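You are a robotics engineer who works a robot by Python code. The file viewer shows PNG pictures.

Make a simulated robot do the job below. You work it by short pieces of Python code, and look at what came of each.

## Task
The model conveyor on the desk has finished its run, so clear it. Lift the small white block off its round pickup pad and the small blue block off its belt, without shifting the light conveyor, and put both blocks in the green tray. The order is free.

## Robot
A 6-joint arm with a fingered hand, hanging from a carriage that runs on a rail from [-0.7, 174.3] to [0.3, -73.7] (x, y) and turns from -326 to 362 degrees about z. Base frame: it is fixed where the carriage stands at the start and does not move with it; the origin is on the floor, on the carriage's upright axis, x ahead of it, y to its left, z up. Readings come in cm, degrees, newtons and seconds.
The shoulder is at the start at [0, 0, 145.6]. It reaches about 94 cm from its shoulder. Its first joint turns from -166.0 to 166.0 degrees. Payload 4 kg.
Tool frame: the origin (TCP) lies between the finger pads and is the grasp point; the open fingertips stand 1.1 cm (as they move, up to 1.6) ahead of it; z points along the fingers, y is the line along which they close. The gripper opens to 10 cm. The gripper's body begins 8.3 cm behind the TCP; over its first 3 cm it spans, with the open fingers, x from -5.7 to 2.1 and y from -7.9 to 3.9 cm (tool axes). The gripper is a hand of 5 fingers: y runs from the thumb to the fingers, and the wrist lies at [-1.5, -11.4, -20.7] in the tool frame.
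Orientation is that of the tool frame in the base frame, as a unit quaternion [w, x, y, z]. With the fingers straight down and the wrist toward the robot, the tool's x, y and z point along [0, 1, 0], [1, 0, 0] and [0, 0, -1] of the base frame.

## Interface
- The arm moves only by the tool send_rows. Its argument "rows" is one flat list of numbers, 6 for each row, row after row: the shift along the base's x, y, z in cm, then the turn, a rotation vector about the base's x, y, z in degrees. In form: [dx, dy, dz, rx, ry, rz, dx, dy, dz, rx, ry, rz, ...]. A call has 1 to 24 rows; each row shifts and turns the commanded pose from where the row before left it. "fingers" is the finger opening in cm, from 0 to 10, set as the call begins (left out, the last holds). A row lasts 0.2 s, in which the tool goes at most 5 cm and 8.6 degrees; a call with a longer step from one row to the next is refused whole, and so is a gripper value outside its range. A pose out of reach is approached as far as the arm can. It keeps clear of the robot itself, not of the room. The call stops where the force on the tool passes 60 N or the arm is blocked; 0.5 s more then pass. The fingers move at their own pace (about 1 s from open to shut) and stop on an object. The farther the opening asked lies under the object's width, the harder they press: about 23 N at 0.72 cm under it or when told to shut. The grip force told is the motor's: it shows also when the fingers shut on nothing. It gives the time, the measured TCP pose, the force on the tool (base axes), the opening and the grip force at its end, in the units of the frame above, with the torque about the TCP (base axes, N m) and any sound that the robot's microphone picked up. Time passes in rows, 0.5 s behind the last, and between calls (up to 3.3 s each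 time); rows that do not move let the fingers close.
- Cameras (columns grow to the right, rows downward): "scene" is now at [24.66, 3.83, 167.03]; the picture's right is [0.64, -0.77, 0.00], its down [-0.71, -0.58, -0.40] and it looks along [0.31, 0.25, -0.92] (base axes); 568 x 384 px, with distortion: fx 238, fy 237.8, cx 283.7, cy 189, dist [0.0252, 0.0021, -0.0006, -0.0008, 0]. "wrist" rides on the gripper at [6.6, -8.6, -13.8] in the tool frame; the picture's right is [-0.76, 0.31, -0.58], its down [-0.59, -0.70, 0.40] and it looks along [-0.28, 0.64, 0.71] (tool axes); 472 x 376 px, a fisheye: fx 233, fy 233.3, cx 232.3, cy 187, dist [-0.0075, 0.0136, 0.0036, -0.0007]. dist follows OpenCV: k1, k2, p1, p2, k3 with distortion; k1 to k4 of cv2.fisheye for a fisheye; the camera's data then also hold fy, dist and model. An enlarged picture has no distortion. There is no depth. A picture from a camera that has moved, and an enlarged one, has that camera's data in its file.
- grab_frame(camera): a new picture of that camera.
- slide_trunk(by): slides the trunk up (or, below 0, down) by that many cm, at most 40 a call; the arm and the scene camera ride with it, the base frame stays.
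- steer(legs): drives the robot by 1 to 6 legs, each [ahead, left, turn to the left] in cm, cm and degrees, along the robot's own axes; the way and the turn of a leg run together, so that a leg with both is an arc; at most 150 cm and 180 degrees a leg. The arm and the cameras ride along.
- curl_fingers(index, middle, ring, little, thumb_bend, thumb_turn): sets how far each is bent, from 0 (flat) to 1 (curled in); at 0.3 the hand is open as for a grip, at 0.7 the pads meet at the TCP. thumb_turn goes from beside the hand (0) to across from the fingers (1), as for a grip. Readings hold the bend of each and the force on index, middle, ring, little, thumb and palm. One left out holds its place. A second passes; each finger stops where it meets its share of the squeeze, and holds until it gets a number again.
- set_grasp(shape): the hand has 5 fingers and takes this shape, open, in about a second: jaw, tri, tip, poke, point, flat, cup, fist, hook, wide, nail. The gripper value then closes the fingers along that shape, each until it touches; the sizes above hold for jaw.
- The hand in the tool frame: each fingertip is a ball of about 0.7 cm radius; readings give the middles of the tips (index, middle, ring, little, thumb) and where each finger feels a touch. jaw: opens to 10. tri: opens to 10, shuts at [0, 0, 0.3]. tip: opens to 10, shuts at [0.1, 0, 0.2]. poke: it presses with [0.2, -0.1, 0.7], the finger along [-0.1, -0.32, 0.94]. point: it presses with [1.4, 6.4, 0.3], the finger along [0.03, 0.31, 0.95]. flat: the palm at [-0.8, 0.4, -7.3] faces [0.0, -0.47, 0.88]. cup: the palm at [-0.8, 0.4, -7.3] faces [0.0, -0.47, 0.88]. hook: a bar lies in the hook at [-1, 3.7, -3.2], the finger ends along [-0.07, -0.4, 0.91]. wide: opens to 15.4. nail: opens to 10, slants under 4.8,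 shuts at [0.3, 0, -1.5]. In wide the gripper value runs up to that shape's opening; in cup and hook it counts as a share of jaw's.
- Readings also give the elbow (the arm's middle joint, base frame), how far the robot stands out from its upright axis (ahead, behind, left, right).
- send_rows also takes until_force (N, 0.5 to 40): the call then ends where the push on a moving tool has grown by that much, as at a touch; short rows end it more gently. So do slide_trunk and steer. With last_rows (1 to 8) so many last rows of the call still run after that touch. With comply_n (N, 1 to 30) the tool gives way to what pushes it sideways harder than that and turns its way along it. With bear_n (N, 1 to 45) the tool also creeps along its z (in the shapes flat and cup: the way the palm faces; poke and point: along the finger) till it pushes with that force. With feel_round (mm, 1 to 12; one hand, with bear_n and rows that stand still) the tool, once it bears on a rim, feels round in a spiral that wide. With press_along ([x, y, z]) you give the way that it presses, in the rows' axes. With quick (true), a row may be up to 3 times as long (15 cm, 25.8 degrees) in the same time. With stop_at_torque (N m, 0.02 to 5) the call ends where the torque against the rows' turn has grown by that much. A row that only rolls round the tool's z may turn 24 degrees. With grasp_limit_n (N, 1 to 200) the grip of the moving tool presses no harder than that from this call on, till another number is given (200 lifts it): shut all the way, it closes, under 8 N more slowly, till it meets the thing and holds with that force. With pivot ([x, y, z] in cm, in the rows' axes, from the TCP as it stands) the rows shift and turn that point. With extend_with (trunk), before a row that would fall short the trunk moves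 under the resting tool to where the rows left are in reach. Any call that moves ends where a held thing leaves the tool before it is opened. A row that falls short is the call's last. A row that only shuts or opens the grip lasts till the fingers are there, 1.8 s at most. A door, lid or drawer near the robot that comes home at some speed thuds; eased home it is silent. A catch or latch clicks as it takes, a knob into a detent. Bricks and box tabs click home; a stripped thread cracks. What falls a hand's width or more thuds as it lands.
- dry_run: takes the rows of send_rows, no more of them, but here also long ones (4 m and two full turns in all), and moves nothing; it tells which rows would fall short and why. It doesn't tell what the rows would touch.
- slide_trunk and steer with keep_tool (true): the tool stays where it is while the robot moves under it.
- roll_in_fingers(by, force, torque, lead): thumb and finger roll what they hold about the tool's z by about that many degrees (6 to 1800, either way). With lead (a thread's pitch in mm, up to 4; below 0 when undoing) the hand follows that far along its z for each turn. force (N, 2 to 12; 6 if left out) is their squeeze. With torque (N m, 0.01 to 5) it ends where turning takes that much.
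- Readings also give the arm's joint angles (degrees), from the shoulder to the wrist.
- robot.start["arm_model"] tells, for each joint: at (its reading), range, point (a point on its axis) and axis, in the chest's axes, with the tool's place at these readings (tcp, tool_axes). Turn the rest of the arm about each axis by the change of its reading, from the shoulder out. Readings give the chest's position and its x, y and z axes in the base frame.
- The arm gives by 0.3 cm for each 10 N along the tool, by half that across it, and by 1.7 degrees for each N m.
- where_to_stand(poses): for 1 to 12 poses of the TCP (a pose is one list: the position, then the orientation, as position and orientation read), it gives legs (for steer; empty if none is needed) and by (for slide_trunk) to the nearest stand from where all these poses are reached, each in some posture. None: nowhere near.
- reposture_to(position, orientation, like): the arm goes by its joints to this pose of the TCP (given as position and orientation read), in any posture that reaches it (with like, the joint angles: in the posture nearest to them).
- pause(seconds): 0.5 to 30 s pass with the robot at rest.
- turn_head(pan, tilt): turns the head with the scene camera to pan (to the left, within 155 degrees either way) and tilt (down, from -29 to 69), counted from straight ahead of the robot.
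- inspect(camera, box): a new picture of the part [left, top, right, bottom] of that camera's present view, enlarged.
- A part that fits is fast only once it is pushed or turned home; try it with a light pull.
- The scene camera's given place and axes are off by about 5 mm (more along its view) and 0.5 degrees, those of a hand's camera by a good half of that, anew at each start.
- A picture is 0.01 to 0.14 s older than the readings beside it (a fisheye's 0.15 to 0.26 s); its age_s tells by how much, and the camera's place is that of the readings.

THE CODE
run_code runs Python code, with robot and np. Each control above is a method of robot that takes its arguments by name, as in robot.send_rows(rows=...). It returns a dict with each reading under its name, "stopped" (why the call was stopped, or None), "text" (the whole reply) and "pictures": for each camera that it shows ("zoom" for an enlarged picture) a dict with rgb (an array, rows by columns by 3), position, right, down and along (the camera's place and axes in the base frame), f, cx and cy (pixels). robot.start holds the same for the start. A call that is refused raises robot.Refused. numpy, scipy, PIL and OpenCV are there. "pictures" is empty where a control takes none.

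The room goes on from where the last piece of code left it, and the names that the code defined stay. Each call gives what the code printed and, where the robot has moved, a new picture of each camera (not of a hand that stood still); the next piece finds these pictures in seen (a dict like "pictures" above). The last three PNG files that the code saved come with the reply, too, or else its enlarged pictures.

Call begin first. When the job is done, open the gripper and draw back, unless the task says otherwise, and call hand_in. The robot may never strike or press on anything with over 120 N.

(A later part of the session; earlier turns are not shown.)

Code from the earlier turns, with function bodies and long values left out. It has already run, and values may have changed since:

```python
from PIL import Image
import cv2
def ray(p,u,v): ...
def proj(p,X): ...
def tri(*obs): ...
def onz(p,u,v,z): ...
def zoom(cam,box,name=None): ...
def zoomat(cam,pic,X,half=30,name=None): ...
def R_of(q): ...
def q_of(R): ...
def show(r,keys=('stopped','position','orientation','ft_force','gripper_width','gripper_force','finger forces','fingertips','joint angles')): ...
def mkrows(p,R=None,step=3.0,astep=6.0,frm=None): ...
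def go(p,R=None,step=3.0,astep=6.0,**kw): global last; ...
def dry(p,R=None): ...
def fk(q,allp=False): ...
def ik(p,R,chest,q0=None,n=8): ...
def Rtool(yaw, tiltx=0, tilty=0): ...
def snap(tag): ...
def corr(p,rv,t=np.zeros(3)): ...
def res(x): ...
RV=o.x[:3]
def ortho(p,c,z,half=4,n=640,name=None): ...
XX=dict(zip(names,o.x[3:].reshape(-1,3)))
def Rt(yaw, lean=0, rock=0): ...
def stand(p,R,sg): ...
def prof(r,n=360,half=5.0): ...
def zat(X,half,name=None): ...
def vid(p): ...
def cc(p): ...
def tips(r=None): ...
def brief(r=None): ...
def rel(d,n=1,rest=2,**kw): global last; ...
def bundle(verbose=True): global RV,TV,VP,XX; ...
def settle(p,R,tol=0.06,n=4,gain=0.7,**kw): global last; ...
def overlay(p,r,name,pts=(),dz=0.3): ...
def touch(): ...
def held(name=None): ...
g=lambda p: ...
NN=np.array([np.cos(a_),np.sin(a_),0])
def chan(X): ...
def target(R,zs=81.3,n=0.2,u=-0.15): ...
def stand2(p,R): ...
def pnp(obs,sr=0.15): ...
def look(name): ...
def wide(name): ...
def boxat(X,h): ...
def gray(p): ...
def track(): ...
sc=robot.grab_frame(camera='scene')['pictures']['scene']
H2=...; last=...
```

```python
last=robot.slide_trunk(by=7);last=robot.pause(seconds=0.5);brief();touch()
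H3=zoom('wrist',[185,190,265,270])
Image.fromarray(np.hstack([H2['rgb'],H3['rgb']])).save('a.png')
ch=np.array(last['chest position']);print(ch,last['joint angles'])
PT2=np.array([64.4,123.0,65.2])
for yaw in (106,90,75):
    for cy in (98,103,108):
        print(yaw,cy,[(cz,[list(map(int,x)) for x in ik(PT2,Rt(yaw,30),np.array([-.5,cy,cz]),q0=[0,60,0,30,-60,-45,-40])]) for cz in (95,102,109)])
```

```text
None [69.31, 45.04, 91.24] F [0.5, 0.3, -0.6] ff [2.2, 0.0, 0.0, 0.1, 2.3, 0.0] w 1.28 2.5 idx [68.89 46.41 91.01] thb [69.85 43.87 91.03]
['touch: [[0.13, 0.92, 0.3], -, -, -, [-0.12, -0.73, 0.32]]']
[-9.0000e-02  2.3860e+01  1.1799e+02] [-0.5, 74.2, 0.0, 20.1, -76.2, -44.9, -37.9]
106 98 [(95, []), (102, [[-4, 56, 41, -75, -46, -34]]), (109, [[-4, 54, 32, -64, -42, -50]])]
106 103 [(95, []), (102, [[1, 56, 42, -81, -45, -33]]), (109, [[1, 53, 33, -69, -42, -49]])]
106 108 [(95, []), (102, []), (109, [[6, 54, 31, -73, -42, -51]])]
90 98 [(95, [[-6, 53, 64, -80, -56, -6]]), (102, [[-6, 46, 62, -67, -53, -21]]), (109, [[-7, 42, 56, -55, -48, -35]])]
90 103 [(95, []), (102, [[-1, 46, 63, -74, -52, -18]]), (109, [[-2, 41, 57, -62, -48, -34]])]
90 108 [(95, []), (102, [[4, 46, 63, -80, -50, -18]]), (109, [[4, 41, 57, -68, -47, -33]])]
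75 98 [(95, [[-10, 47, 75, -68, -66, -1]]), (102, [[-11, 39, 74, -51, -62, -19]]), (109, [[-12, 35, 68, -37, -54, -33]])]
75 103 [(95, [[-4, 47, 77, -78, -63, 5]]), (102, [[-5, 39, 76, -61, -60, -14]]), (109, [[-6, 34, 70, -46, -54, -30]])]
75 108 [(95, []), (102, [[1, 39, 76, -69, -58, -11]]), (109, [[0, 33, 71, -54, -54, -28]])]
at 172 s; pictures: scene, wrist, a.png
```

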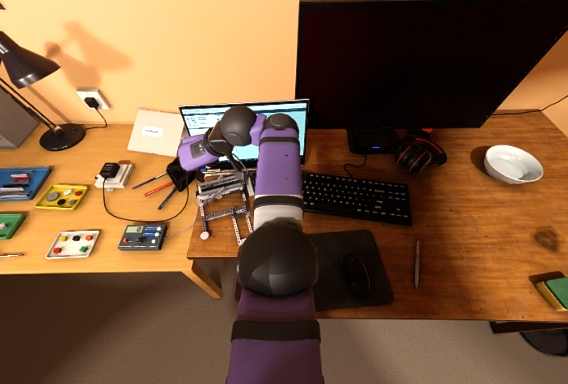

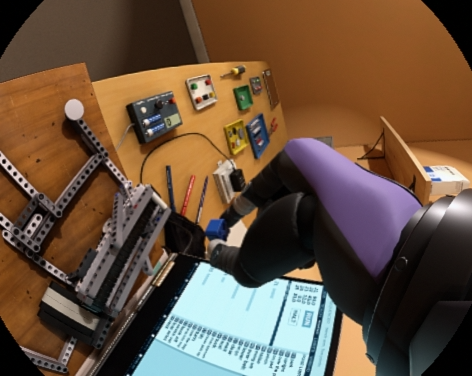

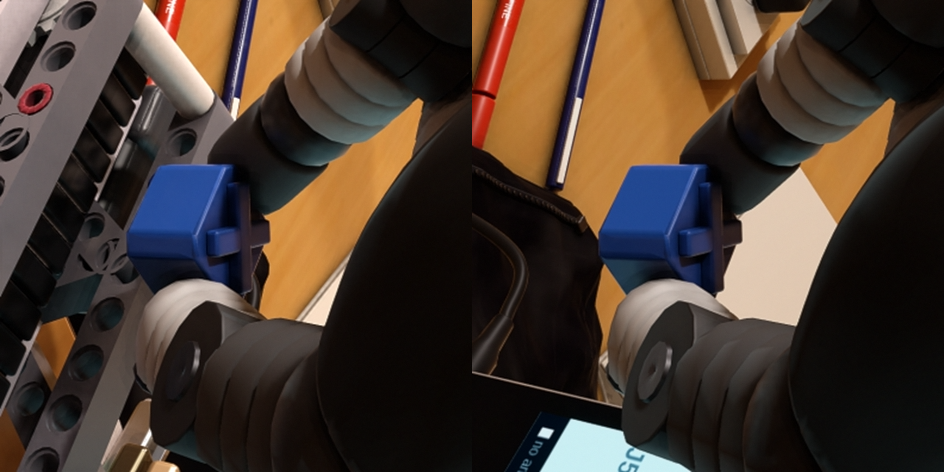

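```python
last=robot.steer(legs=[[0,76,0]]);brief();print(last['chest position'])
RT=Rt(90,30)
t=dry([64.4,123,78],RT);print(t)
if t.startswith('every') and last['gripper_width']>1.1:
    r=go([64.4,123,78],RT,step=1.5,astep=3);brief();print(last['joint angles'])
    last=robot.slide_trunk(by=-6);last=robot.pause(seconds=0.6);brief();touch()
    T6=zat([64.4,120.7,65.5],75,'a.png')
```

```text
None [69.47, 119.79, 91.23] F [-0.3, 0.5, 0.0] ff [2.3, 0.0, 0.1, 0.1, 2.3, 0.0] w 1.28 3.2 idx [ 69.07 121.16  91.  ] thb [ 69.99 118.61  91.01]
[-0.38, 100.21, 118.1]
every row is in reach
fingertips at the last pose, as now bent (base frame): [[64.4, 124.4, 77.6], [63.0, 121.5, 81.8], [63.9, 121.1, 83.3], [64.3, 121.3, 84.4], [64.5, 121.7, 77.7]]
None [64.38, 123.01, 78.02] F [0.6, 0.2, 0.0] ff [2.2, 0.0, 0.0, 0.0, 2.3, 0.1] w 1.28 3.0 idx [ 64.33 124.44  77.79] thb [ 64.59 121.74  77.8 ]
[-6.0, 43.3, 0.0, 60.6, -65.3, -51.1, -26.2]
None [64.27, 122.97, 72.01] F [-0.4, 0.0, -0.6] ff [2.8, 0.0, 0.1, 0.1, 2.9, 0.1] w 1.39 3.1 idx [ 64.29 124.47  71.77] thb [ 64.37 121.66  71.85]
['touch: [[0.06, 0.88, 0.31], -, -, -, [-0.11, -0.68, 0.22]]']
at 181 s; pictures: scene, wrist, a.png
```

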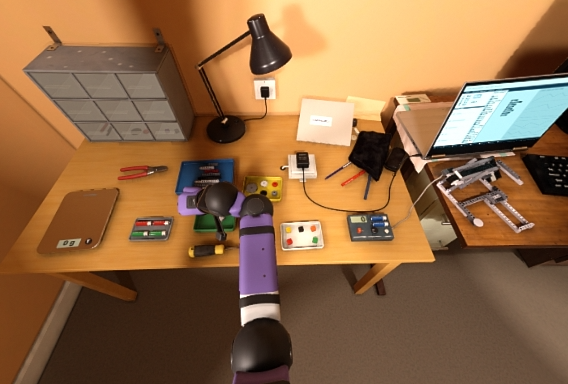

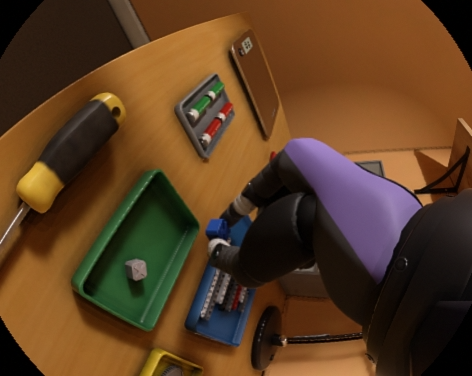

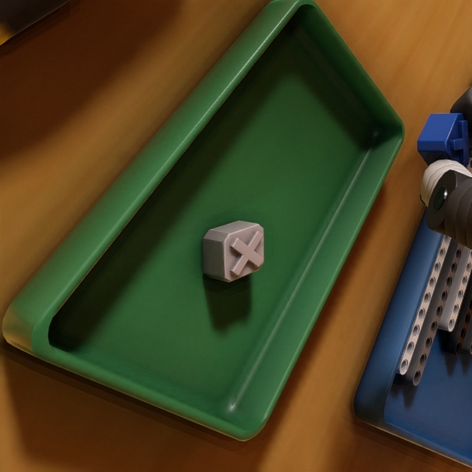

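```python
print('white at',onz(cc(T6),247,251,65.1),'corner',onz(cc(T6),403,133,65.78))
r=go([63.1,123.2,69],RT,step=1);brief()
r=go([63.1,123.2,66.1],RT,step=0.6,until_force=3);rel([0,0,0]);brief()
T7=zat(last['position'],60,'a.png')
```

```text
white at [ 64.62 118.7   65.1 ] corner [ 68.32 126.41  65.78]
None [63.12, 123.11, 69.05] F [-0.3, 0.5, 0.4] ff [2.8, 0.0, 0.0, 0.1, 2.9, 0.0] w 1.39 2.7 idx [ 63.15 124.61  68.81] thb [ 63.2  121.8   68.89]
None [63.12, 123.27, 65.95] F [0.4, 0.5, -0.2] ff [2.9, 0.0, 0.1, 0.1, 2.7, 0.0] w 1.39 3.0 idx [ 63.14 124.77  65.71] thb [ 63.22 121.96  65.8 ]
at 184 s; pictures: scene, wrist, a.png
```

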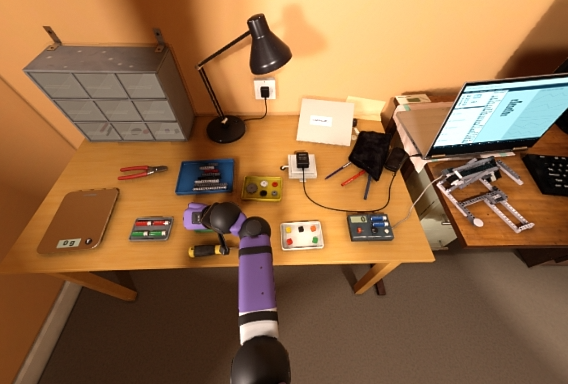

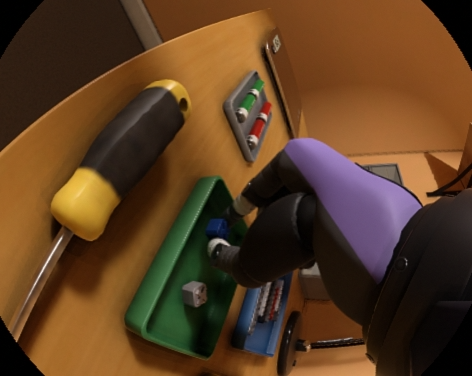

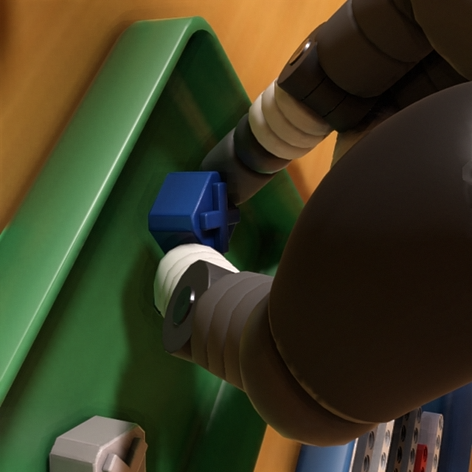

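```python
rel([0,-0.3,-0.3],n=2,rest=1)
rel([0,0,-0.9],n=12,rest=2,until_force=1.5);brief();touch()
last=robot.pause(seconds=0.5);print(last.get('mean force'))
T8=zat(last['position'],45,'a.png')
```

```text
stopped in row 10: the force on the tool changed by as much as was asked; the commanded pose now lies on the row's line, as far along as the tool got [63.21, 122.97, 65.05] F [0.5, 0.0, 0.6] ff [2.7, 0.1, 0.0, 0.0, 2.9, 0.0] w 2.02 2.6 idx [ 63.23 124.47  64.81] thb [ 63.4  121.62  64.86]
['touch: [[0.16, 0.94, 0.28], -, -, -, [0.03, -0.74, 0.38]]']
[-0.05, -0.14, 0.14]
at 188 s; pictures: scene, wrist, a.png
```

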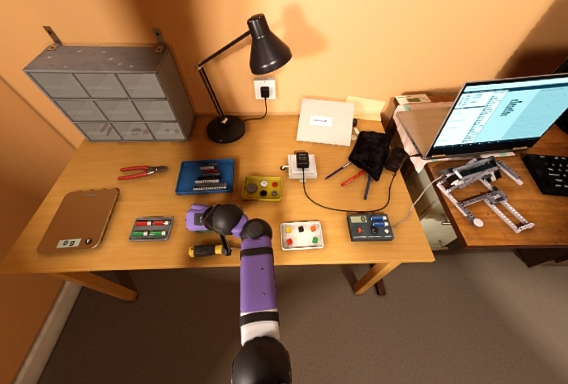

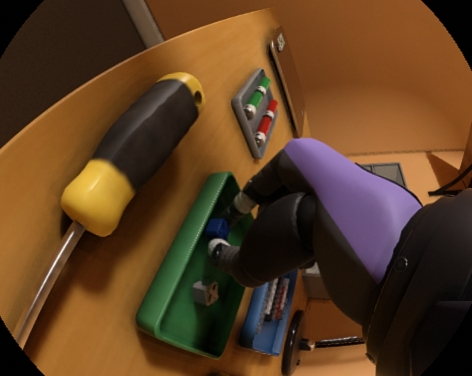

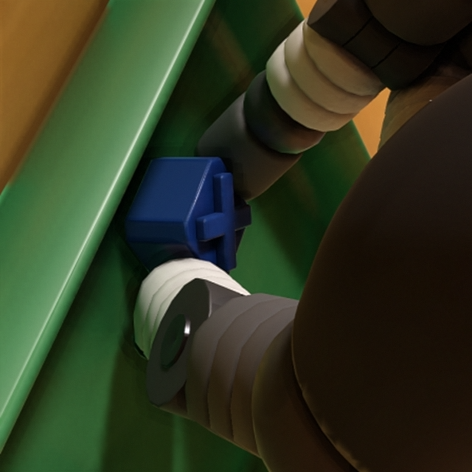

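```python
rel([0,0,0],rest=6,fingers=2.3);brief();touch()
last=robot.slide_trunk(by=3,until_force=4);brief()
last=robot.slide_trunk(by=9);last=robot.pause(seconds=0.6);brief()
T9=zat([64.4,120.7,64.5],55,'a.png')
```

```text
None [63.22, 122.97, 65.05] F [-0.5, 0.0, 0.4] ff [0.1, 0.0, 0.0, 0.0, 0.2, 0.0] w 1.55 0.2 idx [ 63.33 124.51  64.78] thb [ 63.52 121.53  64.83]
[]
None [63.11, 122.94, 68.11] F [0.3, 0.7, 0.9] ff [2.8, 0.0, 0.0, 0.0, 2.8, 0.1] w 1.28 0.1 idx [ 63.11 124.2   67.74] thb [ 63.29 121.46  67.86]
None [63.21, 122.95, 77.18] F [-0.5, -0.2, -0.2] ff [4.1, 0.0, 0.0, 0.1, 4.1, 0.0] w 2.1 0.0 idx [ 63.33 124.24  76.83] thb [ 63.45 121.5   77.07]
at 195 s; pictures: scene, wrist, a.png
```

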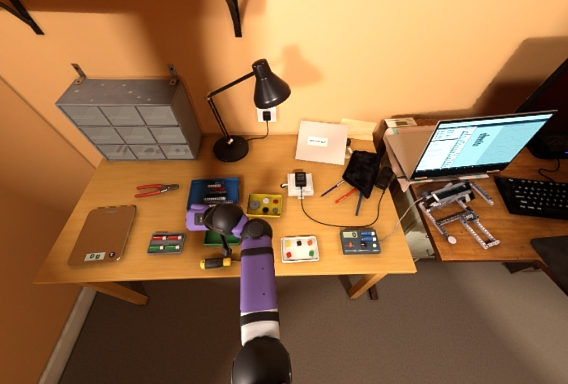

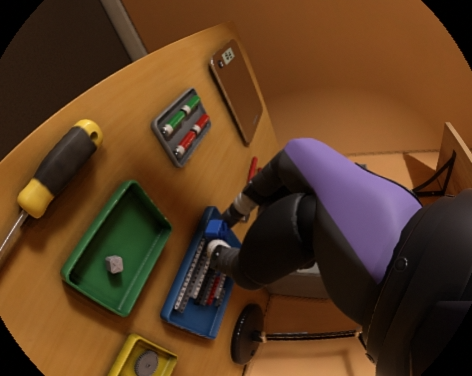

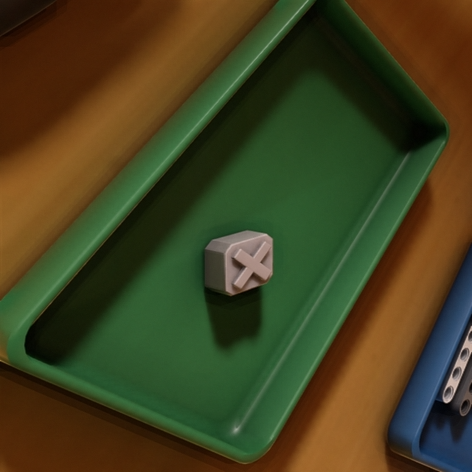

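```python
last=robot.slide_trunk(by=-10.5);last=robot.pause(seconds=0.5);brief();touch();print(last['fingertips'],last['bend'])
H4=zoom('wrist',[185,190,265,270])
Image.fromarray(np.hstack([H3['rgb'],H4['rgb']])).save('a.png')
```

```text
None [63.08, 122.86, 66.59] F [0.4, 0.1, -0.4] ff [4.7, 0.0, 0.0, 0.1, 4.6, 0.0] w 1.88 0.1 idx [ 63.06 123.92  66.32] thb [ 63.27 121.44  66.42]
['touch: [[0.03, 0.75, 0.33], -, -, -, [-0.02, -0.91, 0.21]]']
[[0.15, 1.06, 0.22], [-0.86, -1.49, -4.06], [-2.34, -1.97, -4.8], [-3.15, -1.71, -5.58], [-0.07, -1.42, 0.24]] [0.67, 0.97, 0.98, 1.0, 0.65, 1.0]
at 198 s; pictures: scene, wrist, a.png
```

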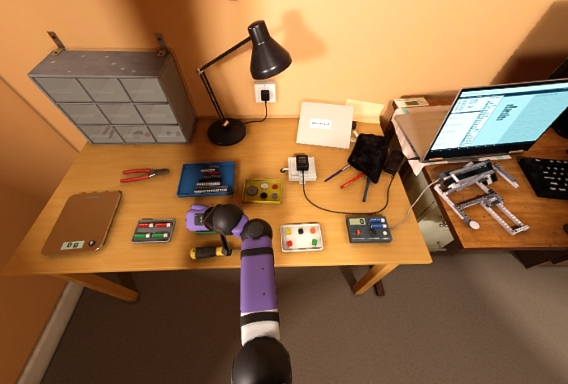

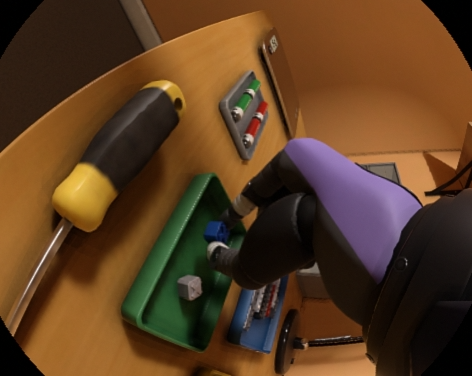

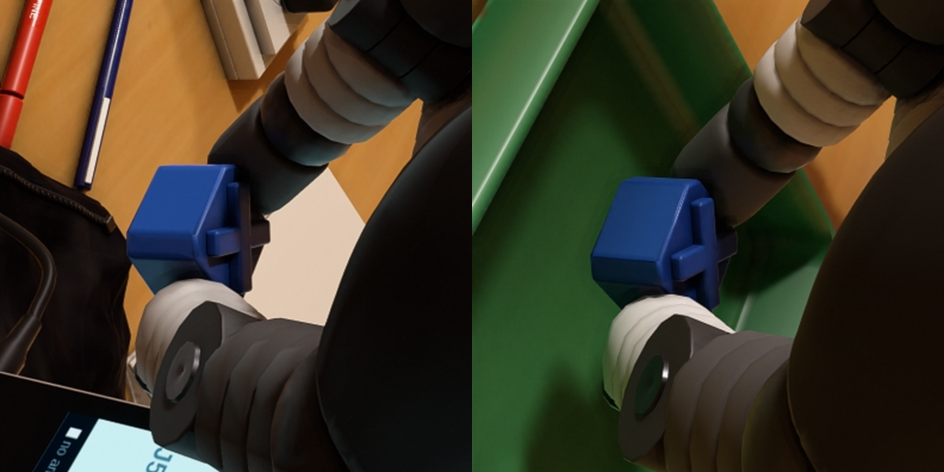

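```python
rel([0,0,-0.9],n=3,rest=1)
rel([0,0,65.0-last['position'][2]],n=8,rest=2,until_force=2);brief();touch()
rel([0,0,0],rest=10,fingers=3.3);brief();touch();print(last['fingertips'])
last=robot.pause(seconds=2);brief();touch();print(last['fingertips'])
H5=zoom('wrist',[170,180,280,290],'a.png')
```

```text
None [63.14, 123.06, 65.17] F [-1.0, -0.1, 0.9] ff [4.5, 0.1, 0.0, 0.0, 5.0, 0.0] w 2.09 0.1 idx [ 63.11 124.23  64.93] thb [ 63.42 121.67  64.92]
['touch: [[0.09, 0.78, 0.25], -, -, -, [0.04, -0.89, 0.37]]']
None [63.14, 123.03, 65.22] F [-0.7, -0.8, 2.1] ff [0.0, 0.0, 0.0, 0.0, 2.2, 0.1] w 3.53 0.0 idx [ 63.31 125.44  64.89] thb [ 63.26 120.45  64.93]
['touch: [-, -, -, -, [0.37, -2.74, 1.3]]']
[[0.01, 2.41, 0.37], [-0.82, -1.15, -3.31], [-2.41, -1.63, -4.12], [-3.23, -1.63, -4.88], [0.05, -2.58, 0.31]]
None [63.13, 123.07, 65.22] F [-1.0, 0.2, 2.0] ff [0.1, 0.1, 0.0, 0.0, 2.0, 0.0] w 3.58 0.0 idx [ 63.3  125.48  64.89] thb [ 63.26 120.74  64.92]
['touch: [-, -, -, -, [0.4, -2.73, 1.21]]']
[[0.01, 2.41, 0.37], [-0.82, -1.15, -3.31], [-2.41, -1.63, -4.12], [-3.23, -1.63, -4.88], [0.05, -2.33, 0.32]]
at 206 s; pictures: scene, wrist, a.png
```

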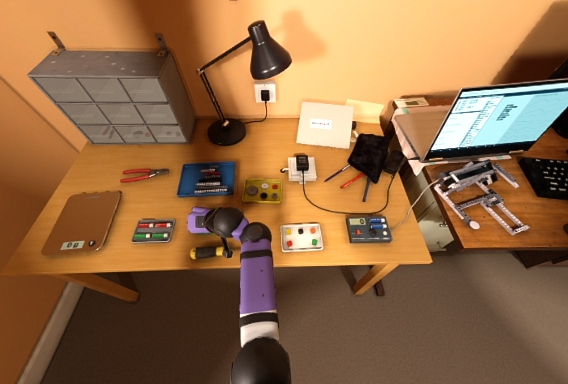

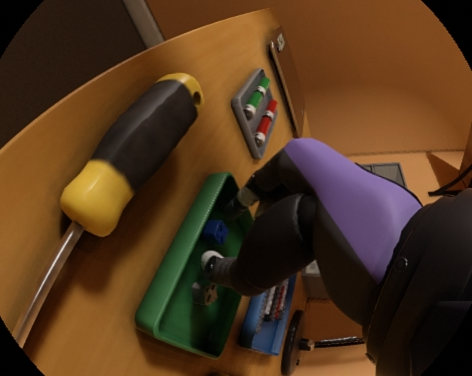

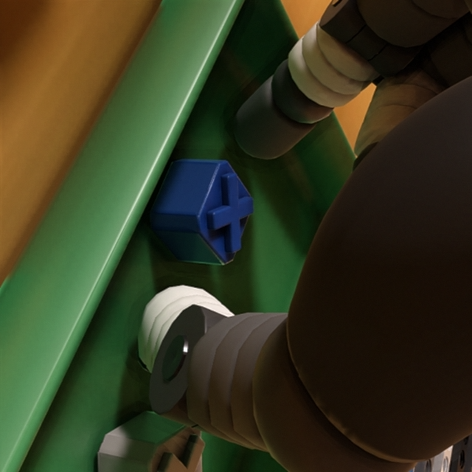

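```python
last=robot.slide_trunk(by=3);brief()
last=robot.slide_trunk(by=12);brief()
rel([0,0,0],rest=6,fingers=10,grasp_limit_n=200);last=robot.pause(seconds=0.6);brief()
T9=zat([64.4,120.7,64.5],50,'a.png')
```

```text
None [63.21, 122.96, 68.05] F [-0.5, 0.3, 0.5] ff [0.1, 0.0, 0.0, 0.0, 0.1, 0.1] w 3.58 0.1 idx [ 63.38 125.37  67.72] thb [ 63.34 120.49  67.77]
None [63.11, 123.0, 80.03] F [0.7, -0.3, -0.1] ff [0.0, 0.1, 0.0, 0.0, 0.0, 0.0] w 3.58 0.1 idx [ 63.28 125.41  79.7 ] thb [ 63.24 120.53  79.75]
None [63.12, 123.0, 80.08] F [-0.8, 0.7, -1.0] ff [0.1, 0.0, 0.1, 0.1, 0.0, 0.0] w 9.85 0.0 idx [ 62.98 128.58  80.11] thb [ 63.24 117.29  79.86]
at 212 s; pictures: scene, wrist, a.png
```

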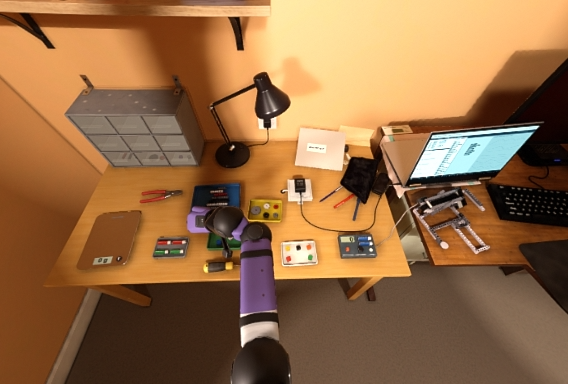

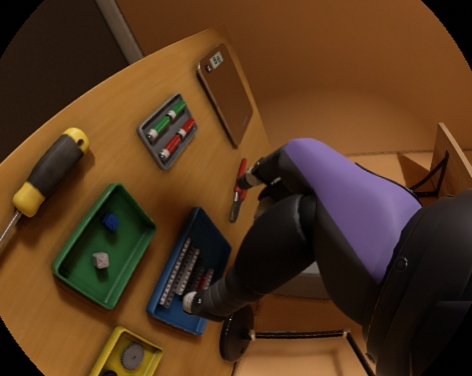

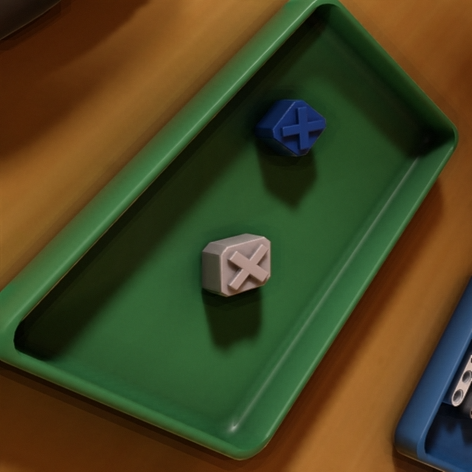

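```python
last=robot.slide_trunk(by=19)
last=robot.steer(legs=[[0,-76,0]]);last=robot.pause(seconds=0.8);brief()
F1=zat([62,45.5,77],75)
im=np.ascontiguousarray(F1['rgb']).copy();q=corr(F1,RV,TV)
F2=zat([67.5,46.5,80],30);F3=zat([56.5,46,75.5],36)
out=[]
for p in (F2,F3):
    im=np.ascontiguousarray(p['rgb']).copy();q=corr(p,RV,TV)
    for k in ('red','pfar','pnear','axle','pin1','pin3','knot','knot2','knot3'):
        u,v=proj(q,XX[k]);cv2.drawMarker(im,(int(round(u)),int(round(v))),(0,255,0),cv2.MARKER_CROSS,7,1)
    out.append(im);print('px per cm',p['f']/np.linalg.norm(XX['red']-p['position']))
Image.fromarray(np.hstack(out)).save('a.png');Image.fromarray(F1['rgb']).save('b.png')
```

```text
None [63.81, 47.22, 99.02] F [0.1, 0.5, -0.5] ff [0.0, 0.0, 0.0, 0.0, 0.1, 0.0] w 9.85 0.0 idx [63.78 52.8  99.04] thb [63.84 41.45 98.71]
Traceback (most recent call last):
  File "code61", line 4, in <module>
    F1=zat([62,45.5,77],75)
  File "code19", line 4, in zat
    u,v=proj(wp,X);p=zoom('wrist',[u-half,v-half,u+half,v+half],name);p['pose']=(last['position'],last['orientation'],last['fingertips']);return p
                     ~~~~^^^^^^^^^^^^^^^^^^^^^^^^^^^^^^^^^^^^^^^^^^^^
  File "code2", line 31, in zoom
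    p=robot.inspect(camera=cam,box=[int(round(b)) for b in box])['pictures']['zoom']
      ~~~~~~~~~~~~~^^^^^^^^^^^^^^^^^^^^^^^^^^^^^^^^^^^^^^^^^^^^^
Refused: -2 is not a number from 0 to 472
at 220 s; pictures: scene, wrist
```

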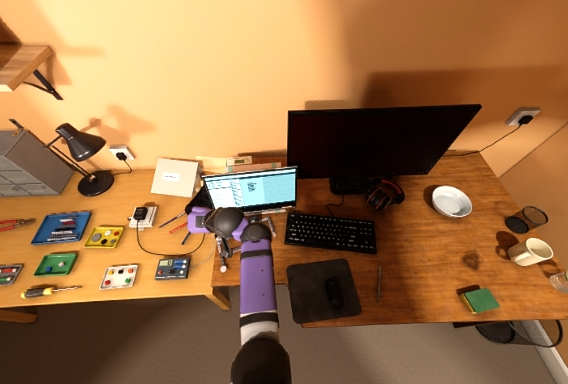

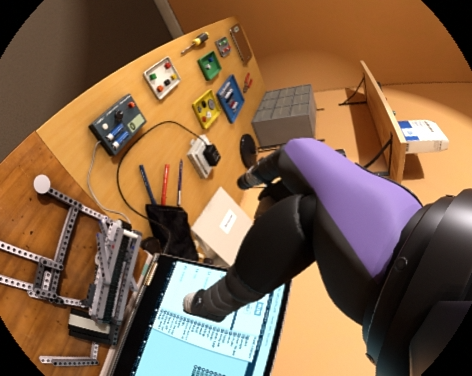

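```python
F2=zat([67.5,46.5,80],30);F3=zat([56.5,46,75.5],32)
out=[]
for p in (F2,F3):
    im=np.ascontiguousarray(p['rgb']).copy();q=corr(p,RV,TV)
    for k in ('red','pfar','pnear','axle','pin1','pin3','knot','knot2','knot3'):
        u,v=proj(q,XX[k]);cv2.drawMarker(im,(int(round(u)),int(round(v))),(0,255,0),cv2.MARKER_CROSS,7,1)
    out.append(im);print('px per cm',p['f']/np.linalg.norm(XX['red']-p['position']))
Image.fromarray(np.hstack(out)).save('a.png')
```

```text
px per cm 39.44551015442709
px per cm 25.432974333180578
at 220 s; pictures: a.png
```

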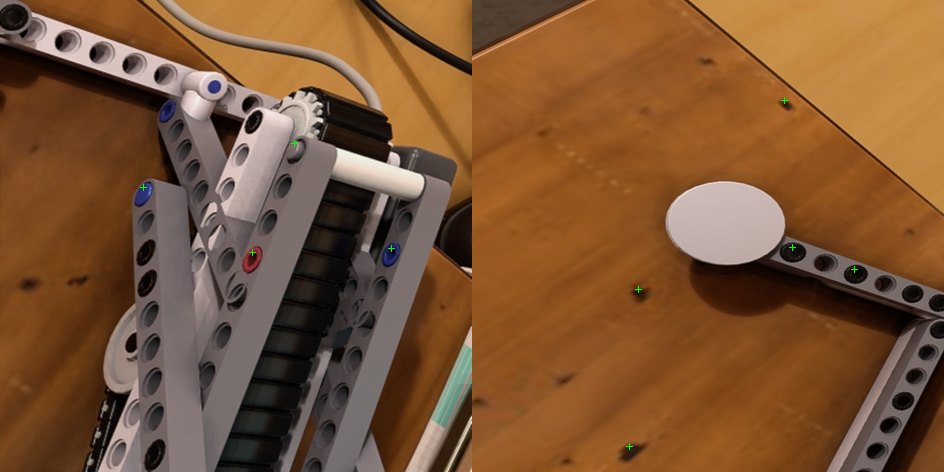

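```python
p_=[52,42,98];R_=Rt(60,25);t=dry(p_,R_);print(t)
if t.startswith('every'): r=go(p_,R_,step=2,astep=5)
last=robot.slide_trunk(by=6);brief()
sc=robot.grab_frame(camera='scene')['pictures']['scene']
_=zoomat('scene',sc,[64.4,120.7,64.5],24,'a.png')
```

```text
every row is in reach
fingertips at the last pose, as now bent (base frame): [[54.7, 47.0, 98.1], [50.8, 41.4, 101.4], [51.6, 40.4, 102.8], [52.0, 40.2, 103.9], [49.2, 37.0, 97.8]]
None [52.06, 41.99, 99.18] F [0.7, -0.4, -0.7] ff [0.1, 0.0, 0.0, 0.1, 0.1, 0.1] w 9.85 0.1 idx [54.72 46.89 99.24] thb [49.28 36.93 98.83]
at 222 s; pictures: scene, wrist, a.png
```

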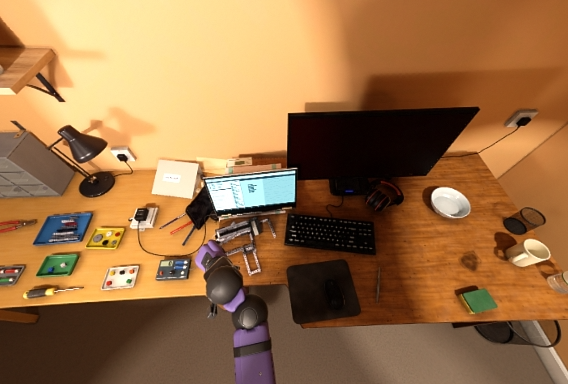

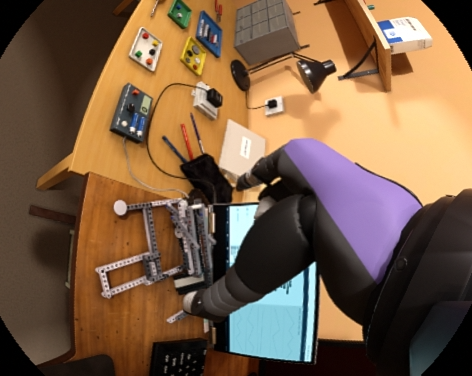

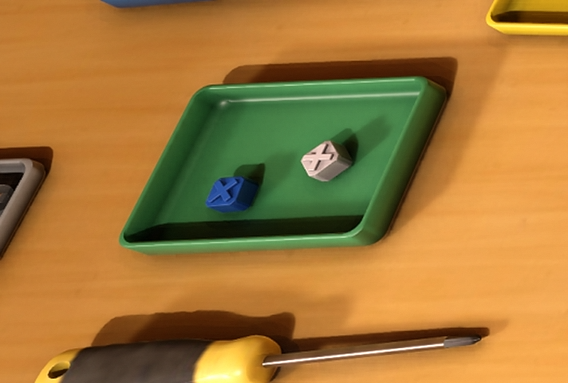

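Request:
hand_in()

```text
Handed in.
```

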